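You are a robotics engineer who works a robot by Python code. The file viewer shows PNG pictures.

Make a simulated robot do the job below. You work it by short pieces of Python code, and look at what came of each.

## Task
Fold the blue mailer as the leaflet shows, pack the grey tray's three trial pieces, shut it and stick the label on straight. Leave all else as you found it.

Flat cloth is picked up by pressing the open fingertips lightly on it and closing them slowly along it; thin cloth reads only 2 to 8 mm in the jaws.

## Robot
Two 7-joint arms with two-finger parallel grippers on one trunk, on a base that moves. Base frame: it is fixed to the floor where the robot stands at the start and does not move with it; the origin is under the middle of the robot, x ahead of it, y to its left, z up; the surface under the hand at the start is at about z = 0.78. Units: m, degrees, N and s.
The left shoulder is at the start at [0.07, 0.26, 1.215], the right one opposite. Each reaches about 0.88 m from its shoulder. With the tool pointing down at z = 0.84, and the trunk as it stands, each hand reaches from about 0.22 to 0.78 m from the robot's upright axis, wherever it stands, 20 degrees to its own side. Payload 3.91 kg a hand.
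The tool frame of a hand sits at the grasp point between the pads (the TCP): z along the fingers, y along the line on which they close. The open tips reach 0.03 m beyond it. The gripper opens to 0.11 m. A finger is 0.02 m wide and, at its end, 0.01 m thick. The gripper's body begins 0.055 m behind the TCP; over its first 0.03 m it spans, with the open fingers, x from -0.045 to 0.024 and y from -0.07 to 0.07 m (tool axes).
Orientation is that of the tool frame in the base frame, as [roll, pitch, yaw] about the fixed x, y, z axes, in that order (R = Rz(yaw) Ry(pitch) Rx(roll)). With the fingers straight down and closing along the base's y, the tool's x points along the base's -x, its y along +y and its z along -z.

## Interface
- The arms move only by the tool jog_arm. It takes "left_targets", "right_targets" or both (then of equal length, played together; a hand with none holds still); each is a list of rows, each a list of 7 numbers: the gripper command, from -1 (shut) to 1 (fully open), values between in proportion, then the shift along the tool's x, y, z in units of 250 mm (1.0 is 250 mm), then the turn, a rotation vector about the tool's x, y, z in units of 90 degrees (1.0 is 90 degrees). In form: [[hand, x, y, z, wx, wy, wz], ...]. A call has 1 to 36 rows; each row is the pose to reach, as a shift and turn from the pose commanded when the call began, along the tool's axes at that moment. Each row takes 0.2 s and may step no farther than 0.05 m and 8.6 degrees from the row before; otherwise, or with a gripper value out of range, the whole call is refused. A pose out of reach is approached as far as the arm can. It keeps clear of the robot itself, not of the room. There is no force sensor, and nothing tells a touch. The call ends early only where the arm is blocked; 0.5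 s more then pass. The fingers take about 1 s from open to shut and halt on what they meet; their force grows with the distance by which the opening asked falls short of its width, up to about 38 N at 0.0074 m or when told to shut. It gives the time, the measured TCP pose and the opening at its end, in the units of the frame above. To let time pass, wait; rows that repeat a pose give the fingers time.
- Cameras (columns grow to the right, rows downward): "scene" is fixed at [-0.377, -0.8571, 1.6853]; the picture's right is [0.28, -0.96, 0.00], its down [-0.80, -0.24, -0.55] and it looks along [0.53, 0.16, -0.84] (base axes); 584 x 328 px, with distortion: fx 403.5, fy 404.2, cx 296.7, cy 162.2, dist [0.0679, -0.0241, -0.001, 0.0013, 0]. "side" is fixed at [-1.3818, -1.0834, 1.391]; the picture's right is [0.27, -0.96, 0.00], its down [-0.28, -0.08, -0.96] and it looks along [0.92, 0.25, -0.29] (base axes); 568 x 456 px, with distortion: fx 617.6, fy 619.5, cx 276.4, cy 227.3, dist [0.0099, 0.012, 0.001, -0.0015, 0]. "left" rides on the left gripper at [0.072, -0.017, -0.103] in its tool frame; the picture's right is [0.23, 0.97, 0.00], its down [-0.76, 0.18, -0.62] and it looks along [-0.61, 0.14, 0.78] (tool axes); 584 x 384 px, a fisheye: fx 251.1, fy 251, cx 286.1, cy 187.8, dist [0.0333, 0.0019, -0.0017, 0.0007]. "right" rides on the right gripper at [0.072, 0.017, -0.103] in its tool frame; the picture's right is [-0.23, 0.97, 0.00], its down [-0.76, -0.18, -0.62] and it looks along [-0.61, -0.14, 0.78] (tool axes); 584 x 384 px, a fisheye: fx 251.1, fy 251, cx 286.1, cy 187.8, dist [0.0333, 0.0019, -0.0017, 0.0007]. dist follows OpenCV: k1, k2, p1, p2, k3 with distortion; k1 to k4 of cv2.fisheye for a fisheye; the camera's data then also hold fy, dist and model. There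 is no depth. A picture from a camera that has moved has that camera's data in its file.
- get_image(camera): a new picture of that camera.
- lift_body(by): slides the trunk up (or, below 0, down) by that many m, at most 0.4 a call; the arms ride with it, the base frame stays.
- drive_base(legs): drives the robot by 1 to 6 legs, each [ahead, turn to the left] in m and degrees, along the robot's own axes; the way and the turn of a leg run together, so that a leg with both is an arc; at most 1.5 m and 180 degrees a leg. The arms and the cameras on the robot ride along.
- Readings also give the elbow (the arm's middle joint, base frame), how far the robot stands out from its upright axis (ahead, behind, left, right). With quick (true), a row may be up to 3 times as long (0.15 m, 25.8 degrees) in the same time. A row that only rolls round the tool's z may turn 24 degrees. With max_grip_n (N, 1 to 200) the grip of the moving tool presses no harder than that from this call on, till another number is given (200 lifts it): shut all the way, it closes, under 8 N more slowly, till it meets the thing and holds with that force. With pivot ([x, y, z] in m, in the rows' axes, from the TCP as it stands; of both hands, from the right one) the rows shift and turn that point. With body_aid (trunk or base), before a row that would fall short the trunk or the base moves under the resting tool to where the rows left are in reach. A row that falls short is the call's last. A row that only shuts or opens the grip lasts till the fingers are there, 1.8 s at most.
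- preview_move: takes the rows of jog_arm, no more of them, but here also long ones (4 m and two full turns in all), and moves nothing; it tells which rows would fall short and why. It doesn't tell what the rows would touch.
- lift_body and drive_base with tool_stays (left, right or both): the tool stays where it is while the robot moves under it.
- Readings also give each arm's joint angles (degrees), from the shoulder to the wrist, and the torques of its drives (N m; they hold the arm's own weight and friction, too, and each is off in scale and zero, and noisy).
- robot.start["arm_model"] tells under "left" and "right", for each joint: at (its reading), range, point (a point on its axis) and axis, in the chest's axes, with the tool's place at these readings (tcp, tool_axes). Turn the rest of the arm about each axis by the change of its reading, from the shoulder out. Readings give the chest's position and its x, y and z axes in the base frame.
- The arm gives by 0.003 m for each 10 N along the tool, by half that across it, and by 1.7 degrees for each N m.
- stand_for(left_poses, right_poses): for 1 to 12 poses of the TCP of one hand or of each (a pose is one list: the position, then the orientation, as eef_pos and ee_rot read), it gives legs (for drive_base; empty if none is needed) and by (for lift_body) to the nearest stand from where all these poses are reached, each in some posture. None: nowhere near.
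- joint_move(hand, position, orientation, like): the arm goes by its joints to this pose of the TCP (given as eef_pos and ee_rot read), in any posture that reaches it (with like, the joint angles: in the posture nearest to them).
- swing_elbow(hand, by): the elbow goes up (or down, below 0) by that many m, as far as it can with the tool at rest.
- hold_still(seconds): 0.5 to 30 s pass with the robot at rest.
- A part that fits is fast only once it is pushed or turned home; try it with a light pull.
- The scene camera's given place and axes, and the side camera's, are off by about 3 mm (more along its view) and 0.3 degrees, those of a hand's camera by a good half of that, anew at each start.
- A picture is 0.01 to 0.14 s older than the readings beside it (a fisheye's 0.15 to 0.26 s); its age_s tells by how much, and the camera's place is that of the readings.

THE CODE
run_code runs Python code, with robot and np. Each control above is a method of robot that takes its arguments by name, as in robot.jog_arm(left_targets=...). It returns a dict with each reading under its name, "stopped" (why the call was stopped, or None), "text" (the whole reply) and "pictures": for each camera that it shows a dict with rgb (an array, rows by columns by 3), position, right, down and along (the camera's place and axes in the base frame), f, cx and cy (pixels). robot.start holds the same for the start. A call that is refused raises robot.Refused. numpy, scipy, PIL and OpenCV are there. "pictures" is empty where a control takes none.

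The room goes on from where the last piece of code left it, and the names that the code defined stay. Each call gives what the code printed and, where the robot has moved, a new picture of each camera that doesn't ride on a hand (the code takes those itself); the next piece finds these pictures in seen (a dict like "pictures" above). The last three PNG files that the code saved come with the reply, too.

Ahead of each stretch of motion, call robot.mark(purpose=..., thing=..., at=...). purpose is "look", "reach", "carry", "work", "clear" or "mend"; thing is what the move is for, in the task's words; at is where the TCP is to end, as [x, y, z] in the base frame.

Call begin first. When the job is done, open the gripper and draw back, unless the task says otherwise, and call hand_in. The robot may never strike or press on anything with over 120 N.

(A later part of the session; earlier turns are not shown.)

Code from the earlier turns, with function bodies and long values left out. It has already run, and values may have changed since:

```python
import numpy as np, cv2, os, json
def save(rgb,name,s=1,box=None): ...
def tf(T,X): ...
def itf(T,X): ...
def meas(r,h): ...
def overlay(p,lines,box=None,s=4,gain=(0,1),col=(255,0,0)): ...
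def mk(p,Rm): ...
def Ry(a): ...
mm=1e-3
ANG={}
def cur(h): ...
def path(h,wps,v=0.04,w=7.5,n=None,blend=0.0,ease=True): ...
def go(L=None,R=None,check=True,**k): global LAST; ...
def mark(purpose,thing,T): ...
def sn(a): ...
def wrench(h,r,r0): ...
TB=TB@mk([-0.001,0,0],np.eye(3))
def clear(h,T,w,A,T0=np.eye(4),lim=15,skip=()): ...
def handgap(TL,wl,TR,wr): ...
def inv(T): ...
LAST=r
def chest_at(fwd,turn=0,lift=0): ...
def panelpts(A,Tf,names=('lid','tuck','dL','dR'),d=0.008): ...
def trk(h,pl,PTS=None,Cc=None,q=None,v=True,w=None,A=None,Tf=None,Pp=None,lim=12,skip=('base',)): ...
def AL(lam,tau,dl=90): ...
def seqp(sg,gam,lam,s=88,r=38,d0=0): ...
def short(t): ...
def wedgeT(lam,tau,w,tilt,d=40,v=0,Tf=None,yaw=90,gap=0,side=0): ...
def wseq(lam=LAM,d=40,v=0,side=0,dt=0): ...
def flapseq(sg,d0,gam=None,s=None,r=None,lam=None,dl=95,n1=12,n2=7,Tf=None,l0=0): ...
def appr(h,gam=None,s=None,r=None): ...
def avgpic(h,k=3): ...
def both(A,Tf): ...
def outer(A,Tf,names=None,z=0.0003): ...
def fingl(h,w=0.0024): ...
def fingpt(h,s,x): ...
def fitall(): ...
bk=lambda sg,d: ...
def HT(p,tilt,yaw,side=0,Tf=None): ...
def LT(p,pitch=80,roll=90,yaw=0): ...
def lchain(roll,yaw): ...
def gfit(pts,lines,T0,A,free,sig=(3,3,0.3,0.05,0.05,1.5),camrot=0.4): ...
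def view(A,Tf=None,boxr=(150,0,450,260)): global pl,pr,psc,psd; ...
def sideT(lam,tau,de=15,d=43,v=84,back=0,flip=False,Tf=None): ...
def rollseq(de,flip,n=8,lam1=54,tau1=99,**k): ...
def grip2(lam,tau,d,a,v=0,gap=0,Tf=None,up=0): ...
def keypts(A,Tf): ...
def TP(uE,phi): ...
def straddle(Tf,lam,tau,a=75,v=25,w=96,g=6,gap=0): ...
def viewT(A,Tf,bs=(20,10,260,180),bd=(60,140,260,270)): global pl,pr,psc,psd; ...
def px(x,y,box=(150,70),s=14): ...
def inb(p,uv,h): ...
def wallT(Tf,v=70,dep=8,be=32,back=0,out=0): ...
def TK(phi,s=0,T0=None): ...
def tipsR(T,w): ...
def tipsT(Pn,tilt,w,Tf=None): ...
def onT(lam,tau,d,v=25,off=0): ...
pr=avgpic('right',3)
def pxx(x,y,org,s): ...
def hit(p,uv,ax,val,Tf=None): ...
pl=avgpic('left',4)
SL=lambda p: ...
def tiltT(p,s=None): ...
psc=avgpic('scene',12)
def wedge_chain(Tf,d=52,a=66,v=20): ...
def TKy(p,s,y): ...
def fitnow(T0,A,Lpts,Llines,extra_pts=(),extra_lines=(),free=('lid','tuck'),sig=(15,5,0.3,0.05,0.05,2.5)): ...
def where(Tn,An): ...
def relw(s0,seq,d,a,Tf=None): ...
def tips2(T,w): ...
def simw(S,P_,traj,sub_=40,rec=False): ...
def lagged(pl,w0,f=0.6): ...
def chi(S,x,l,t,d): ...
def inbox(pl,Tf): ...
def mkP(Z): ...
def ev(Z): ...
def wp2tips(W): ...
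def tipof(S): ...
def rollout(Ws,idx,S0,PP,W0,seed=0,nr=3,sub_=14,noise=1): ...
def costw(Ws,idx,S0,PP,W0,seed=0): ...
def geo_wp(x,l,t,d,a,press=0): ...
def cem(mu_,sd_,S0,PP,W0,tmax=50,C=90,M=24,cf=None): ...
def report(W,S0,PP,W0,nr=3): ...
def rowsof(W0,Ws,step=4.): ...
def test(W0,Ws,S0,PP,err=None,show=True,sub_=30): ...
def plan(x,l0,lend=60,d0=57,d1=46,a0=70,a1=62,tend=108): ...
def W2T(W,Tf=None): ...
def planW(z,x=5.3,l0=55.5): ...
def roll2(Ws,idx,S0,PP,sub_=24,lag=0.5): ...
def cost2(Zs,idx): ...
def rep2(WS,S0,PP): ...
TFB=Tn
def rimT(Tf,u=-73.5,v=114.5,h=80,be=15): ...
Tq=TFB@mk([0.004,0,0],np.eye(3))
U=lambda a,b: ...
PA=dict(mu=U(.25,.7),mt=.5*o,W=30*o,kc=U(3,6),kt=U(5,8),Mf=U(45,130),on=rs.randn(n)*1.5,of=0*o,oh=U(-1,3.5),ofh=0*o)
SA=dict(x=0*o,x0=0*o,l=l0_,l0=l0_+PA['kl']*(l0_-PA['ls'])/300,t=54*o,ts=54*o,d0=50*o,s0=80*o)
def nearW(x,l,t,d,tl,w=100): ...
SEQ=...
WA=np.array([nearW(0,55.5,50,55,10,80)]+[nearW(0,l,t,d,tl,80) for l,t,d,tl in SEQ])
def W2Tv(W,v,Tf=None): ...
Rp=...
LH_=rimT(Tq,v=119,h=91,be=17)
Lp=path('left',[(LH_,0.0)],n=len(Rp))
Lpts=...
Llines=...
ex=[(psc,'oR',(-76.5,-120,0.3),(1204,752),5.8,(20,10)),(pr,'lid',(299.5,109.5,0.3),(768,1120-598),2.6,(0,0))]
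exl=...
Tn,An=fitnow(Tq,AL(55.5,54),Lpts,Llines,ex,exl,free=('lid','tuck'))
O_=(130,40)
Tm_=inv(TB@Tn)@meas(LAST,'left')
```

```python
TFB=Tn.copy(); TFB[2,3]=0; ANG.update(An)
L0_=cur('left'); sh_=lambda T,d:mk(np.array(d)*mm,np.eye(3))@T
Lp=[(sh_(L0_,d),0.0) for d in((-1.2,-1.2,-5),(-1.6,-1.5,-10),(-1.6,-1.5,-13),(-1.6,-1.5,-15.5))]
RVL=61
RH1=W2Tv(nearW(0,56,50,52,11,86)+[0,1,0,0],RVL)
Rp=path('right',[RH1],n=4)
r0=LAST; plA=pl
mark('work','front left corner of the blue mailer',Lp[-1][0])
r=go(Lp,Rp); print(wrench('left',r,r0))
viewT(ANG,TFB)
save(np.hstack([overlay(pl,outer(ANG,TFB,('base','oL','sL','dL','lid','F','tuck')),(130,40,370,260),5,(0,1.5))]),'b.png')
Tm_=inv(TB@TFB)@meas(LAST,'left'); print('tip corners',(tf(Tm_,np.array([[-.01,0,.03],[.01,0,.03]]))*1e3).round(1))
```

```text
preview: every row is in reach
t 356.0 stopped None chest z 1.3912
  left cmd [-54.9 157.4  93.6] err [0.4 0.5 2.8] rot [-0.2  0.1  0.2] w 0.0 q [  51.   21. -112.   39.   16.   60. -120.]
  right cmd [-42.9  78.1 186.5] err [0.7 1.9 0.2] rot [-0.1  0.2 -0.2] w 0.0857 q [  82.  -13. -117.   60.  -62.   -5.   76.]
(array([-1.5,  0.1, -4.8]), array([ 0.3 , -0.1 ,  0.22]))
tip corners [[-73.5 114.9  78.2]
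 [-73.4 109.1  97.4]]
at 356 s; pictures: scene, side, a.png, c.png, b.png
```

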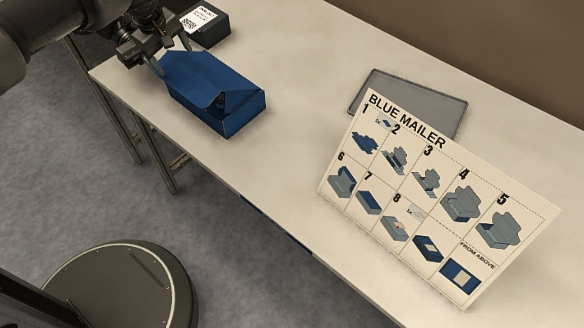

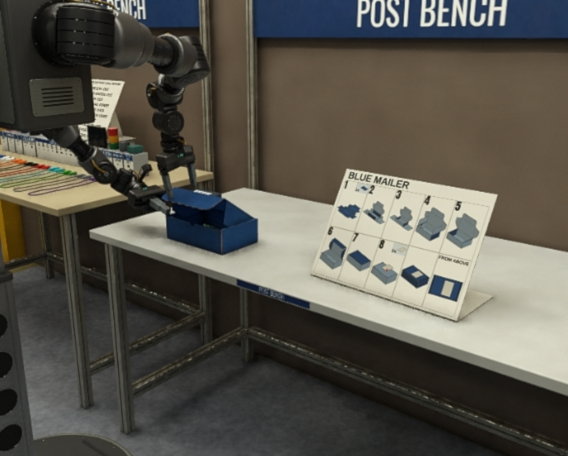

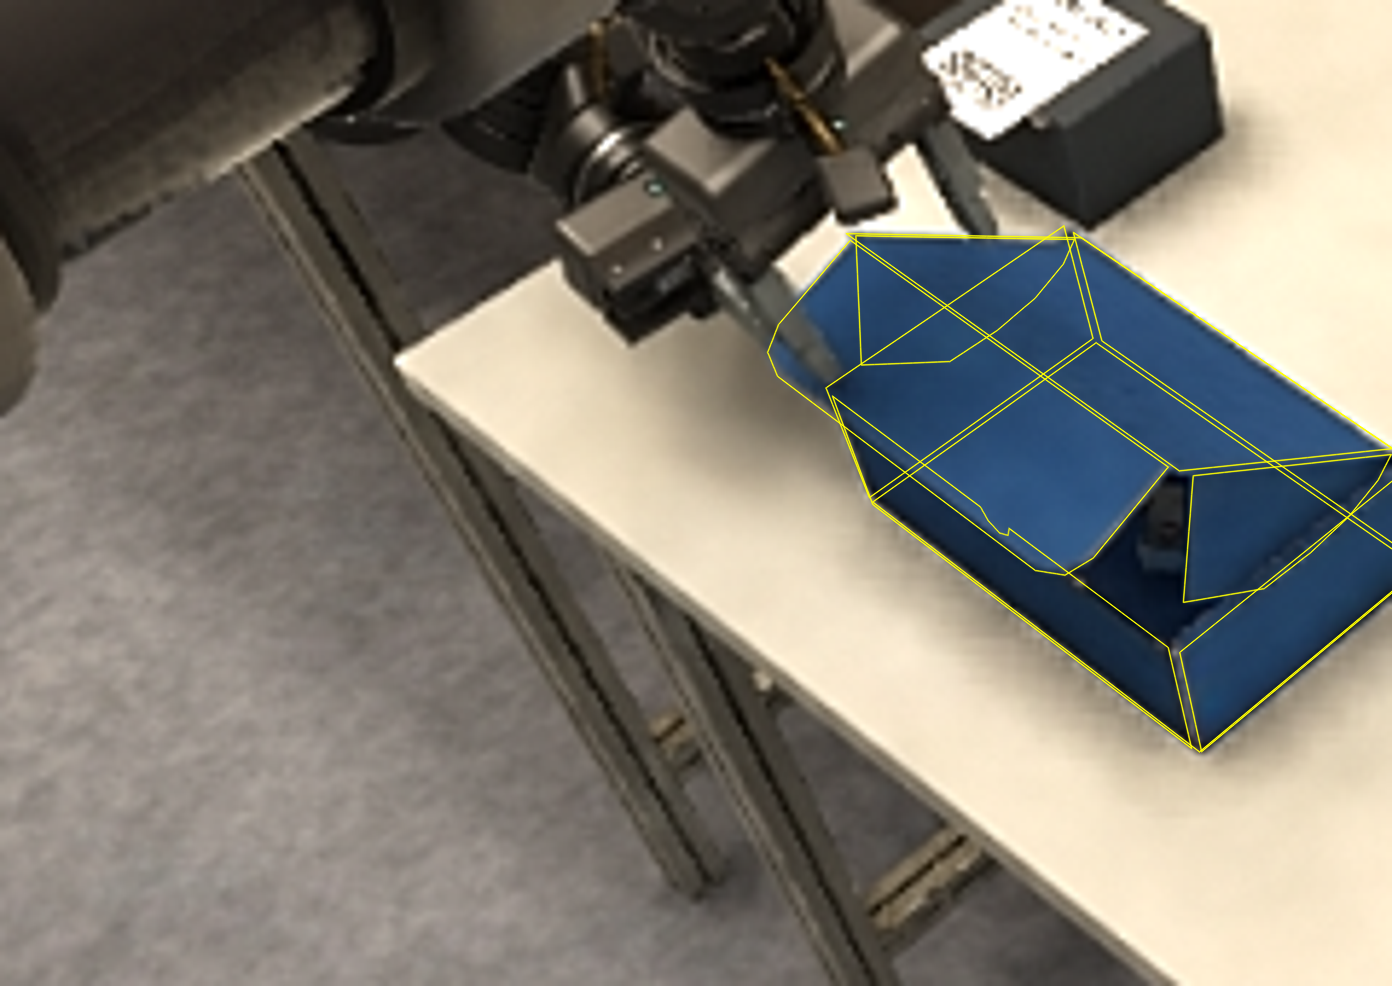

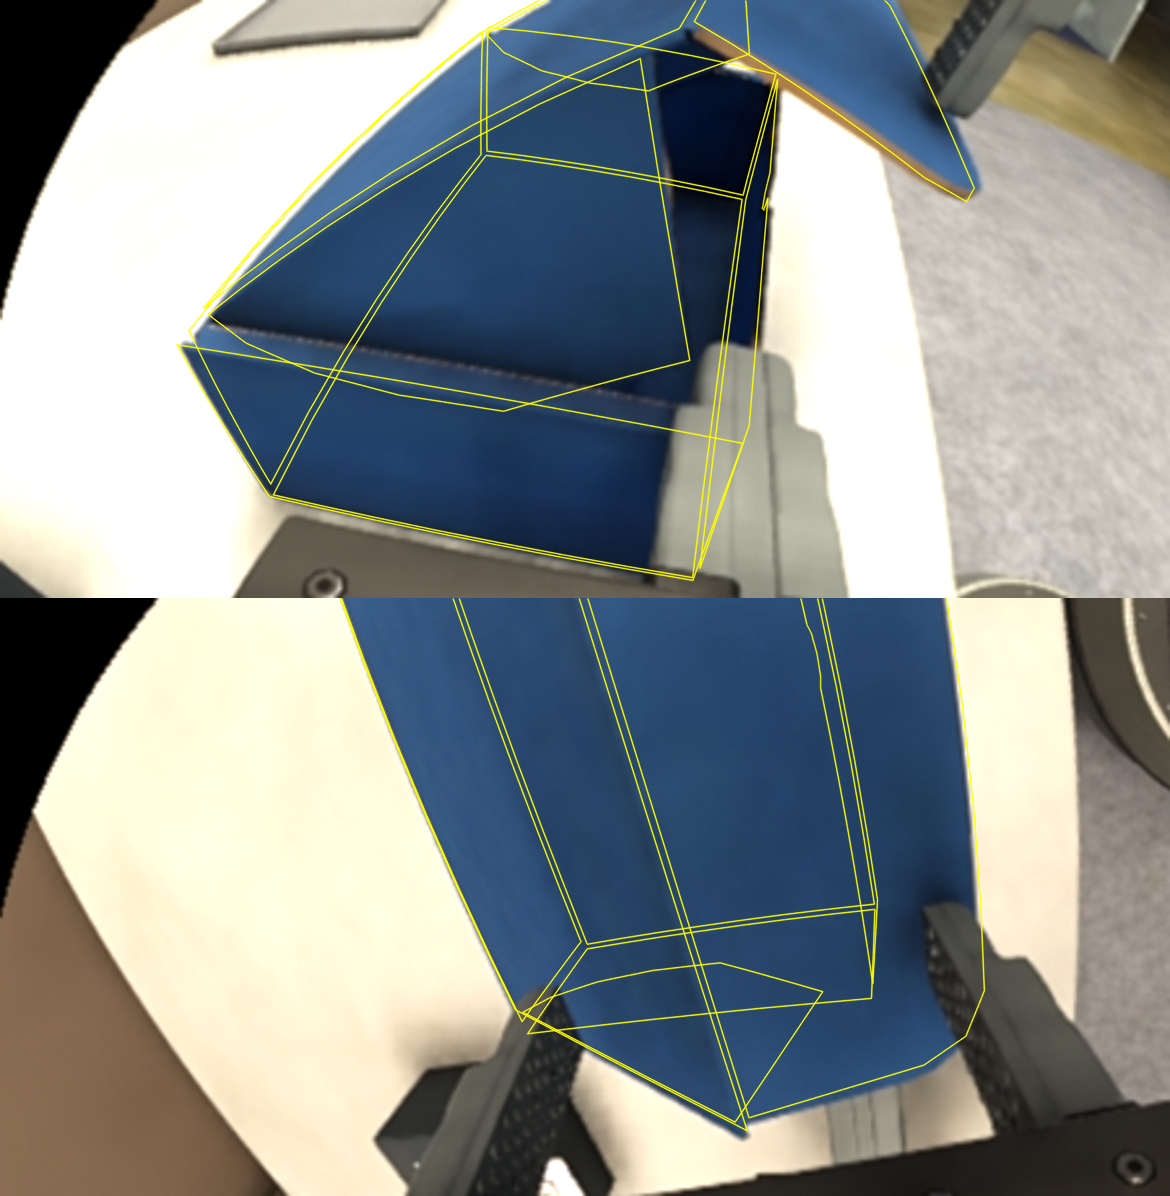

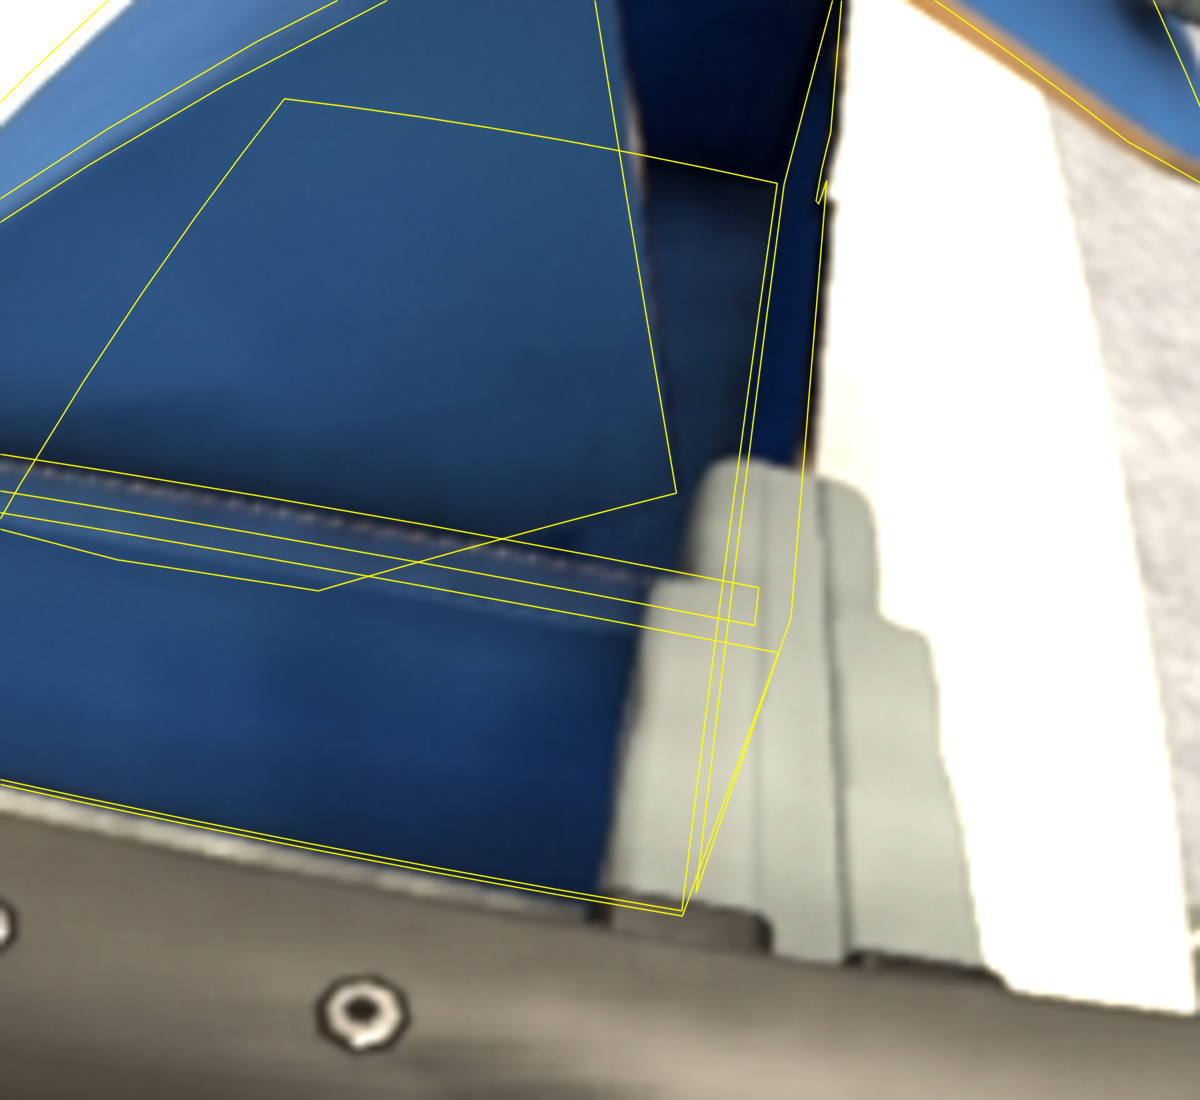

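```python
LHOLD=sh_(L0_,(-1.6,-1.5,-20.5))
SEQ=[(56,56,52,11),(56.3,63,52,11),(56.6,70,52,11.5),(57,77,52,12),(57.2,84,52,13),(57.3,91,51.5,14),(57.3,98,51,15),(57.5,104,50.5,16),(58.5,110,50,17),(62,111.5,50,18),(65,111,50,19),(68,109.5,50,20)]
RW=[W2Tv(nearW(0,l,t,d,tl,86),RVL) for l,t,d,tl in SEQ]
Lp=[(sh_(L0_,(-1.6,-1.5,-18)),0.0)]+[(LHOLD,0.0)]*4
mark('work','tuck of the blue mailer',RW[4][0])
r=go(Lp,RW[:5]); print(wrench('left',r,r0),wrench('right',r,r0))
viewT(AL(57,84),TFB)
Tm_=inv(TB@TFB)@meas(LAST,'left'); print('tip corners',(tf(Tm_,np.array([[-.01,0,.03],[.01,0,.03]]))*1e3).round(1))
```

```text
preview: every row is in reach
t 357.5 stopped None chest z 1.3907
  left cmd [-54.9 157.4  88.6] err [0.2 0.9 7.8] rot [-0.8 -0.2  0. ] w 0.0 q [  50.   20. -110.   36.   17.   62. -120.]
  right cmd [-29.4  78.1 157.4] err [-2.1  0.6  1.5] rot [-0.1  0.5 -0.2] w 0.0862 q [  79.  -15. -120.   52.  -58.   -5.   73.]
(array([-7.8, -0.9, -8.6]), array([ 2.21, -0.33,  1.16])) (array([ 9.8, 10.5, -8.2]), array([-2.51,  1.34, -0.58]))
tip corners [[-73.7 115.1  78.5]
 [-73.7 109.5  97.7]]
at 357 s; pictures: scene, side, a.png, b.png, c.png
```

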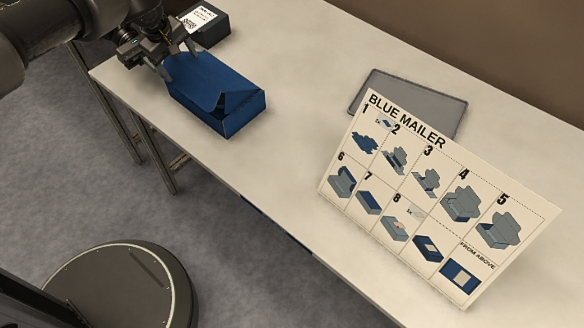

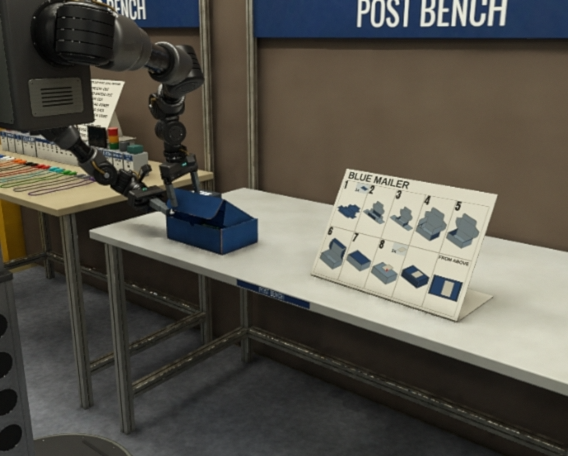

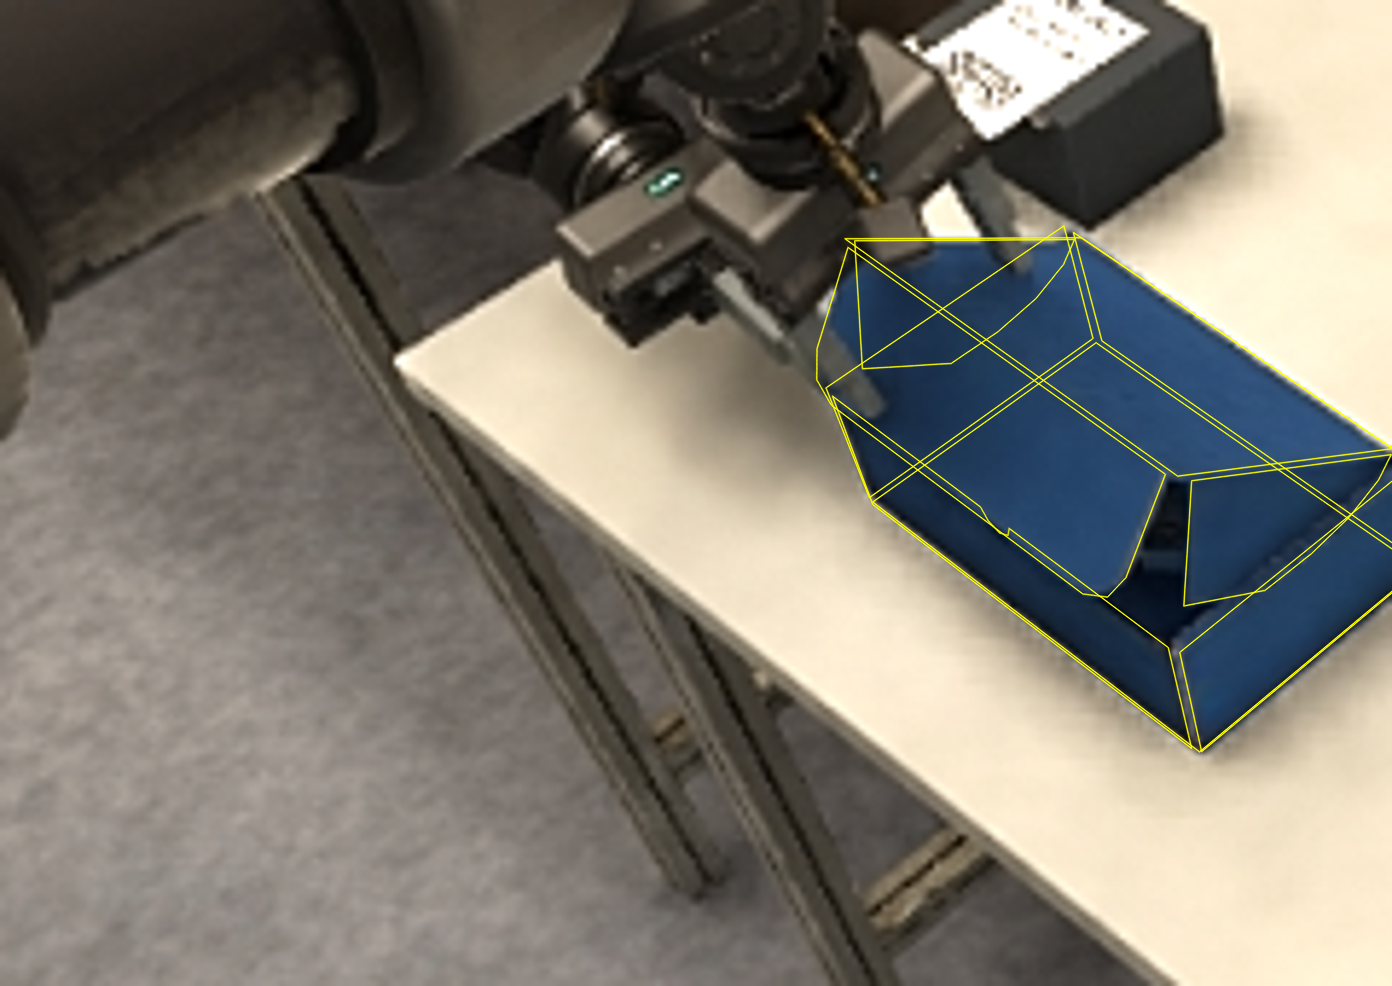

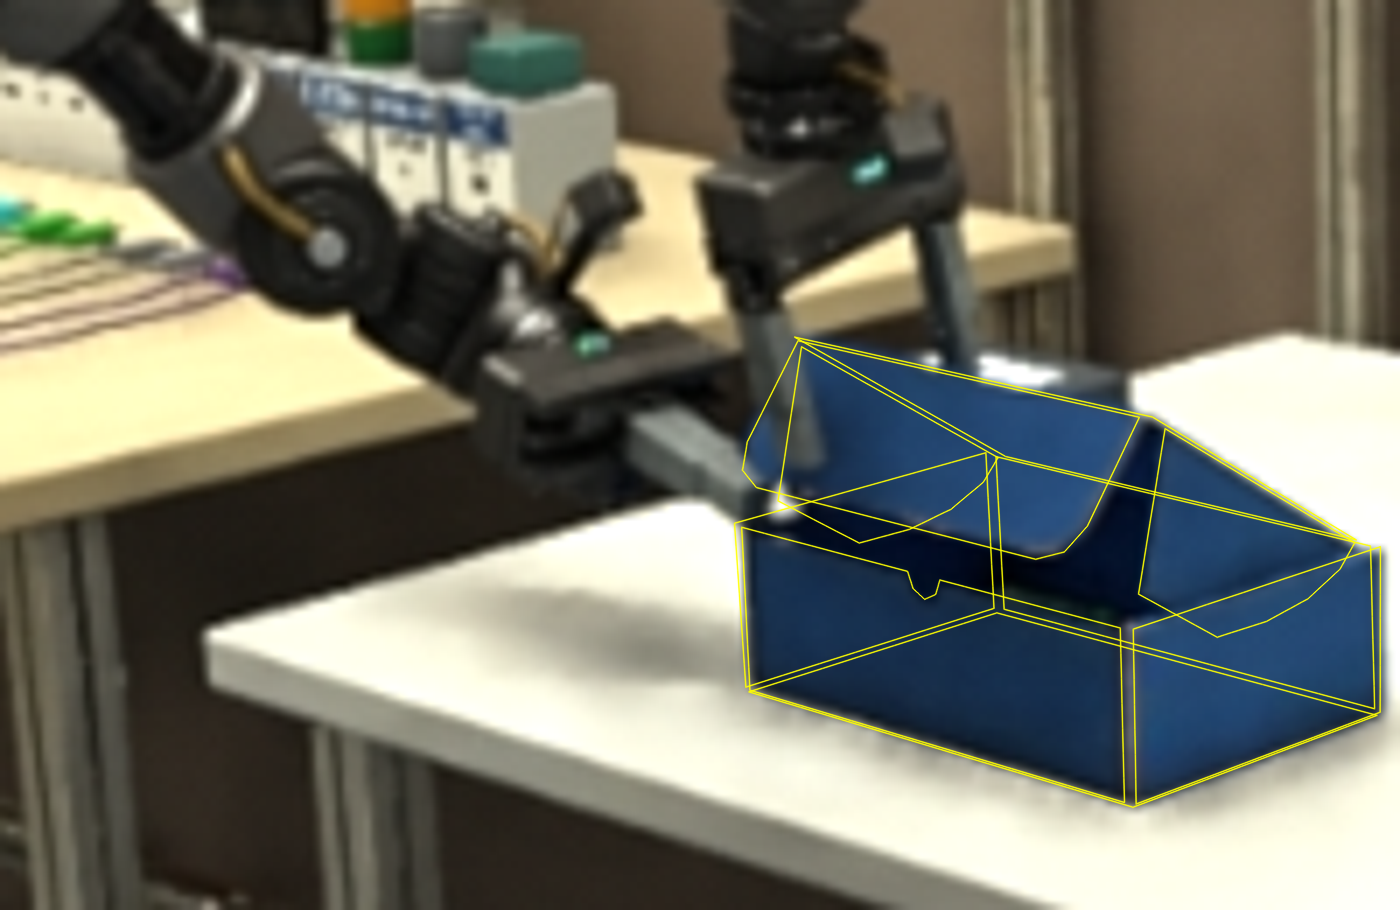

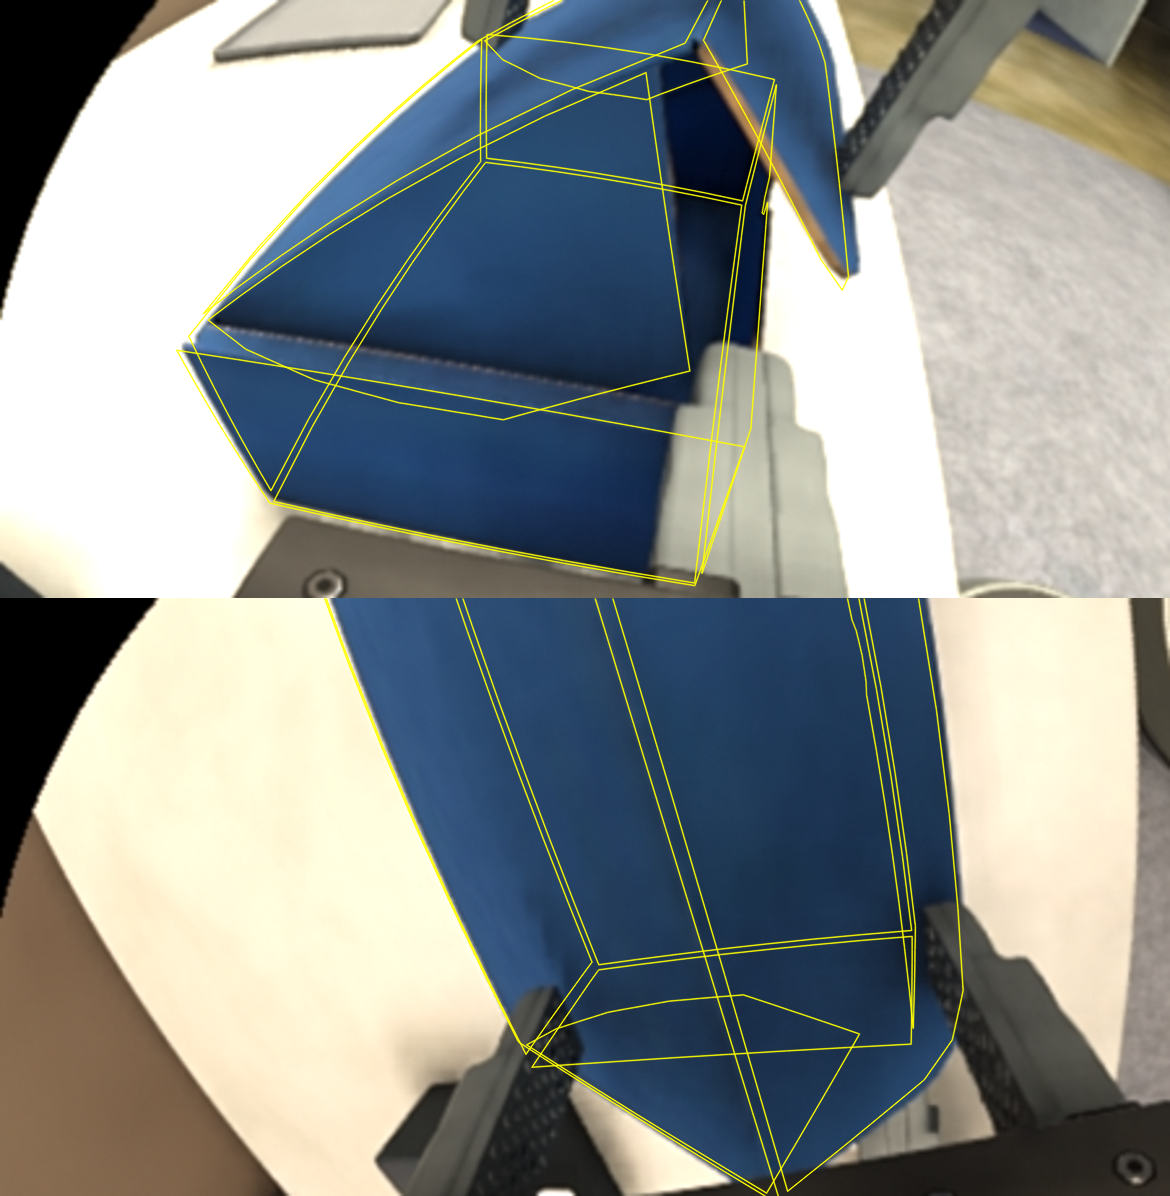

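```python
LHOLD=sh_(L0_,(-1.6,-1.5,-24))
Rp=[(sh_(T,(1.5,0,-0.5)),w) for T,w in RW[5:9]]
mark('work','tuck of the blue mailer',Rp[-1][0])
r=go([(LHOLD,0.0)]*4,Rp); print(wrench('left',r,r0),wrench('right',r,r0))
viewT(AL(57,109),TFB)
save(overlay(pl,[],(230,0,350,150),9,(0,1.6)),'a.png')
```

```text
preview: every row is in reach
t 358.7 stopped None chest z 1.3902
  left cmd [-54.9 157.4  85.1] err [ 0.6 -2.4  9.4] rot [-1.2 -0.3  0.1] w 0.0 q [  50.   19. -110.   35.   17.   63. -120.]
  right cmd [-10.3  78.  147.1] err [-2.7  0.6  4.2] rot [-0.1  0.5 -0.1] w 0.0862 q [  76.  -15. -117.   48.  -58.  -11.   67.]
(array([ -1.6,   2.1, -19.9]), array([ 0.85, -0.12,  0.17])) (array([ 12.1,  11.5, -11.2]), array([-3.12,  1.39, -0.78]))
at 359 s; pictures: scene, side, b.png, c.png, a.png
```

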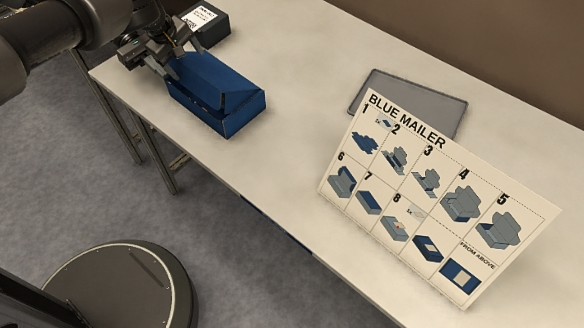

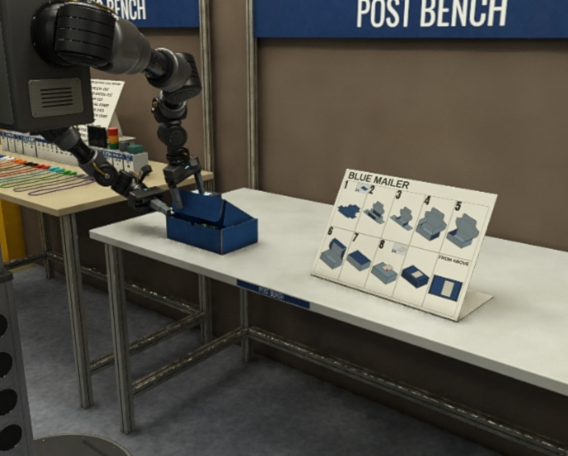

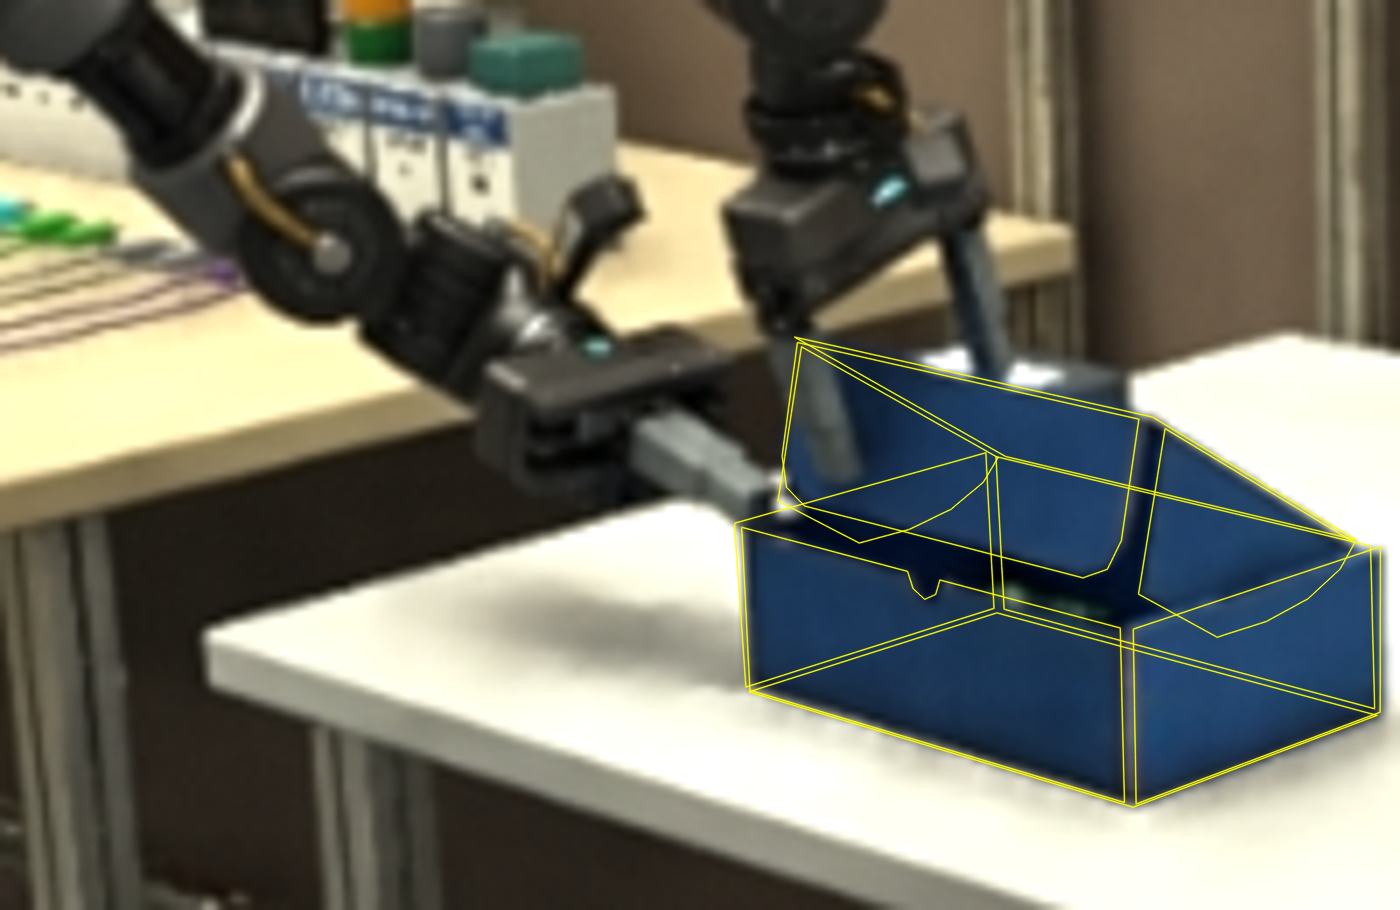

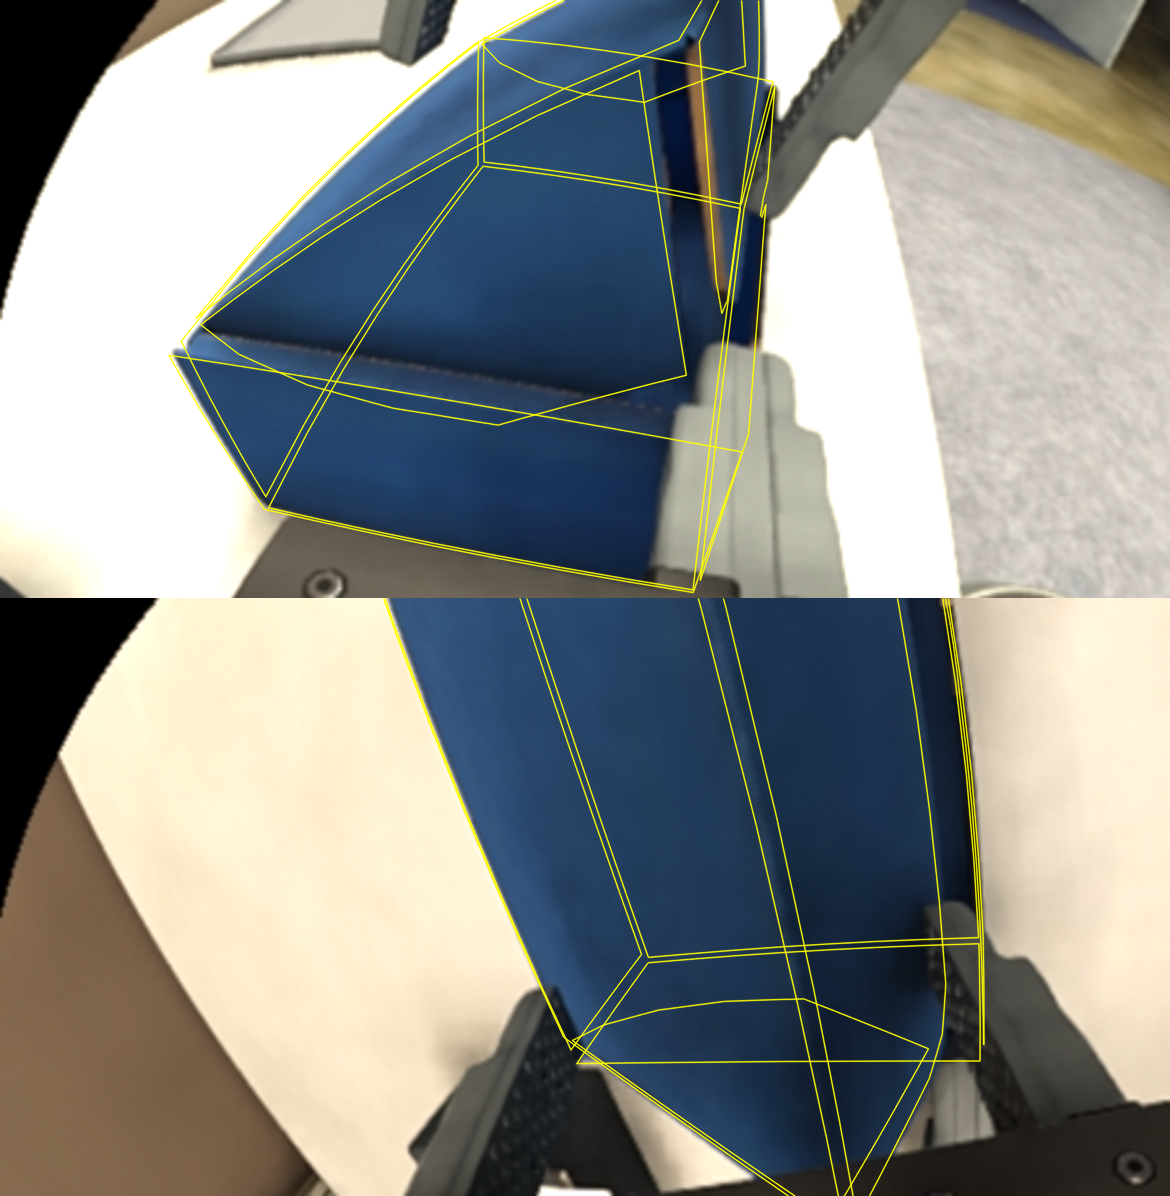

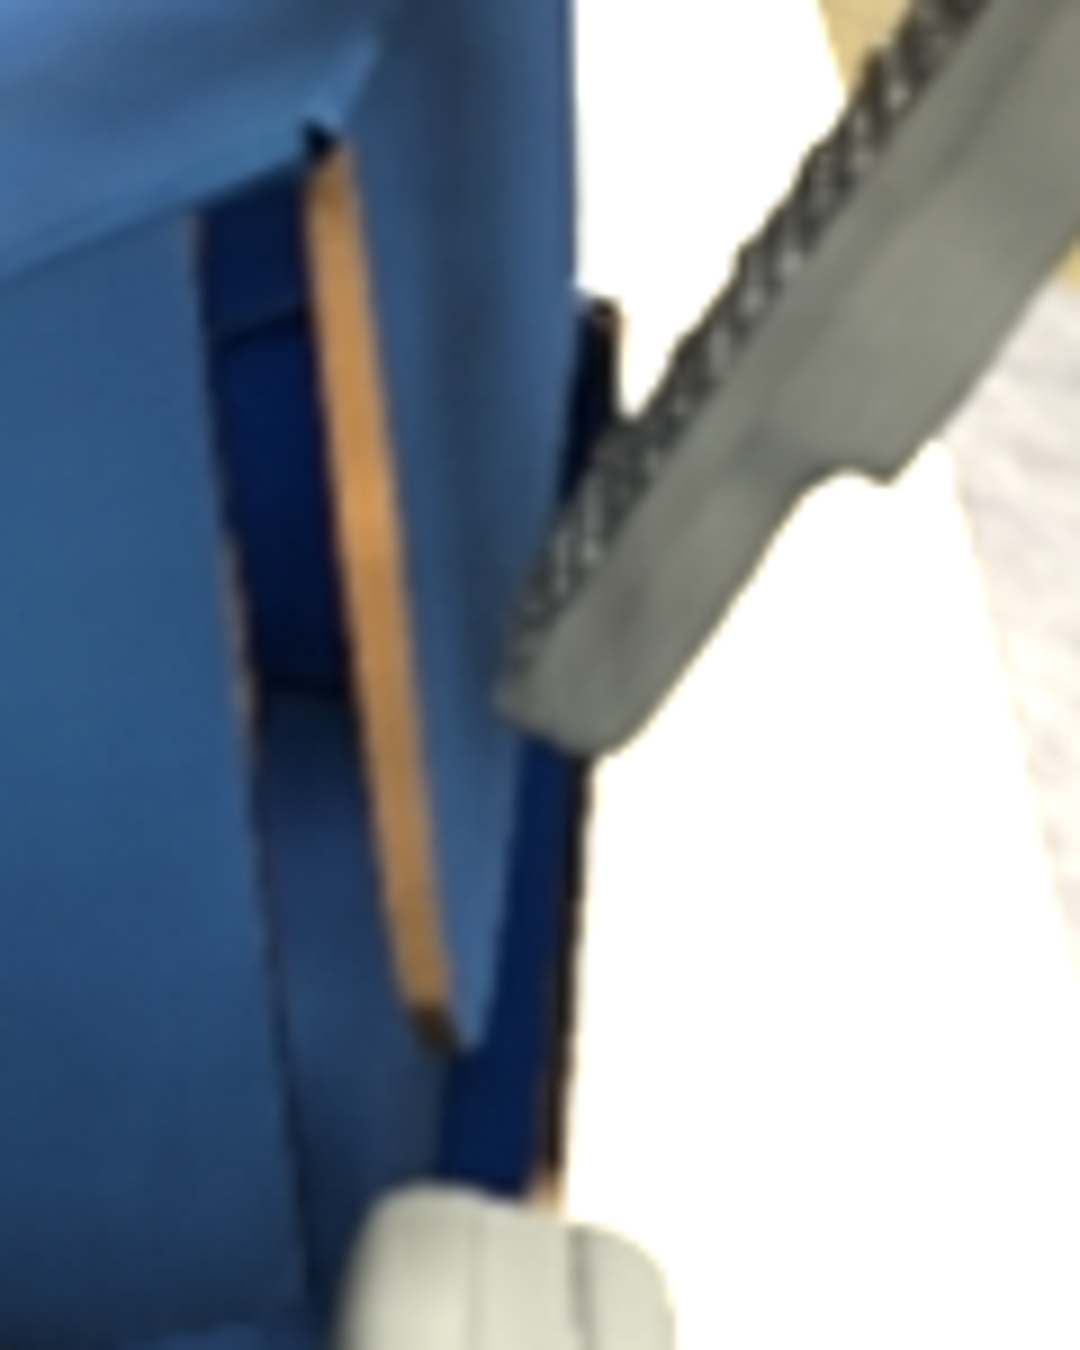

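```python
Tm_=inv(TB@TFB)@meas(LAST,'left'); print('tip corners',(tf(Tm_,np.array([[-.01,0,.03],[.01,0,.03]]))*1e3).round(1))
print((itf(TFB,tipsR(inv(TB)@meas(LAST,'right'),LAST['right_width']))*1e3).round(1),onT(56,107,52).round(1))
R0_=cur('right'); pn=tipsR(R0_,0.086)[0]
def rmove(du,dh,dt,w=0.086,dw=0):
    T=mk(pn+np.array([du,0,dh])*mm,Ry(-dt))@mk(-pn,np.eye(3))@R0_; return (T,w)
Rp=[rmove(0,-5,.5),rmove(0,-12,1),rmove(-.3,-19,1.5),rmove(-1,-24,2),rmove(-1.7,-27,2)]
LHOLD=sh_(L0_,(-1.6,0.5,-23))
mark('work','tuck of the blue mailer',Rp[-1][0])
r=go([(LHOLD,0.0)]*5,Rp); print(wrench('left',r,r0),wrench('right',r,r0))
print((itf(TFB,tipsR(inv(TB)@meas(LAST,'right'),LAST['right_width']))*1e3).round(1))
viewT(AL(66.5,108),TFB)
save(overlay(pl,[],(230,20,350,170),9,(0,1.6)),'a.png')
```

```text
tip corners [[-73.2 111.7  76.8]
 [-73.3 106.2  96. ]]
[[-64.5  61.6 110.3]
 [ 18.1  61.5 134.8]
 [-73.6  61.6 107.6]
 [ 27.3  61.5 137.5]] [-64.6  25.  110.8]
preview: every row is in reach
t 360.0 stopped None chest z 1.3903
  left cmd [-54.9 159.4  86.1] err [ 0.6 -4.4  8.3] rot [-1.2 -0.3 -0.1] w 0.0 q [  50.   19. -110.   35.   17.   63. -120.]
  right cmd [-13.4  78.  121.2] err [-1.9  0.8  4.5] rot [ 0.1  0.4 -0.2] w 0.0863 q [  73.  -16. -118.   46.  -54.  -14.   66.]
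(array([ -0.9,   4.3, -18.1]), array([ 1.15, -0.17,  0.21])) (array([  7.8,   9.6, -12.3]), array([-2.54,  0.62, -0.8 ]))
[[-65.3  61.9  83.5]
 [ 16.4  61.6 111.1]
 [-74.3  61.9  80.5]
 [ 25.4  61.6 114.1]]
at 360 s; pictures: scene, side, b.png, c.png, a.png
```

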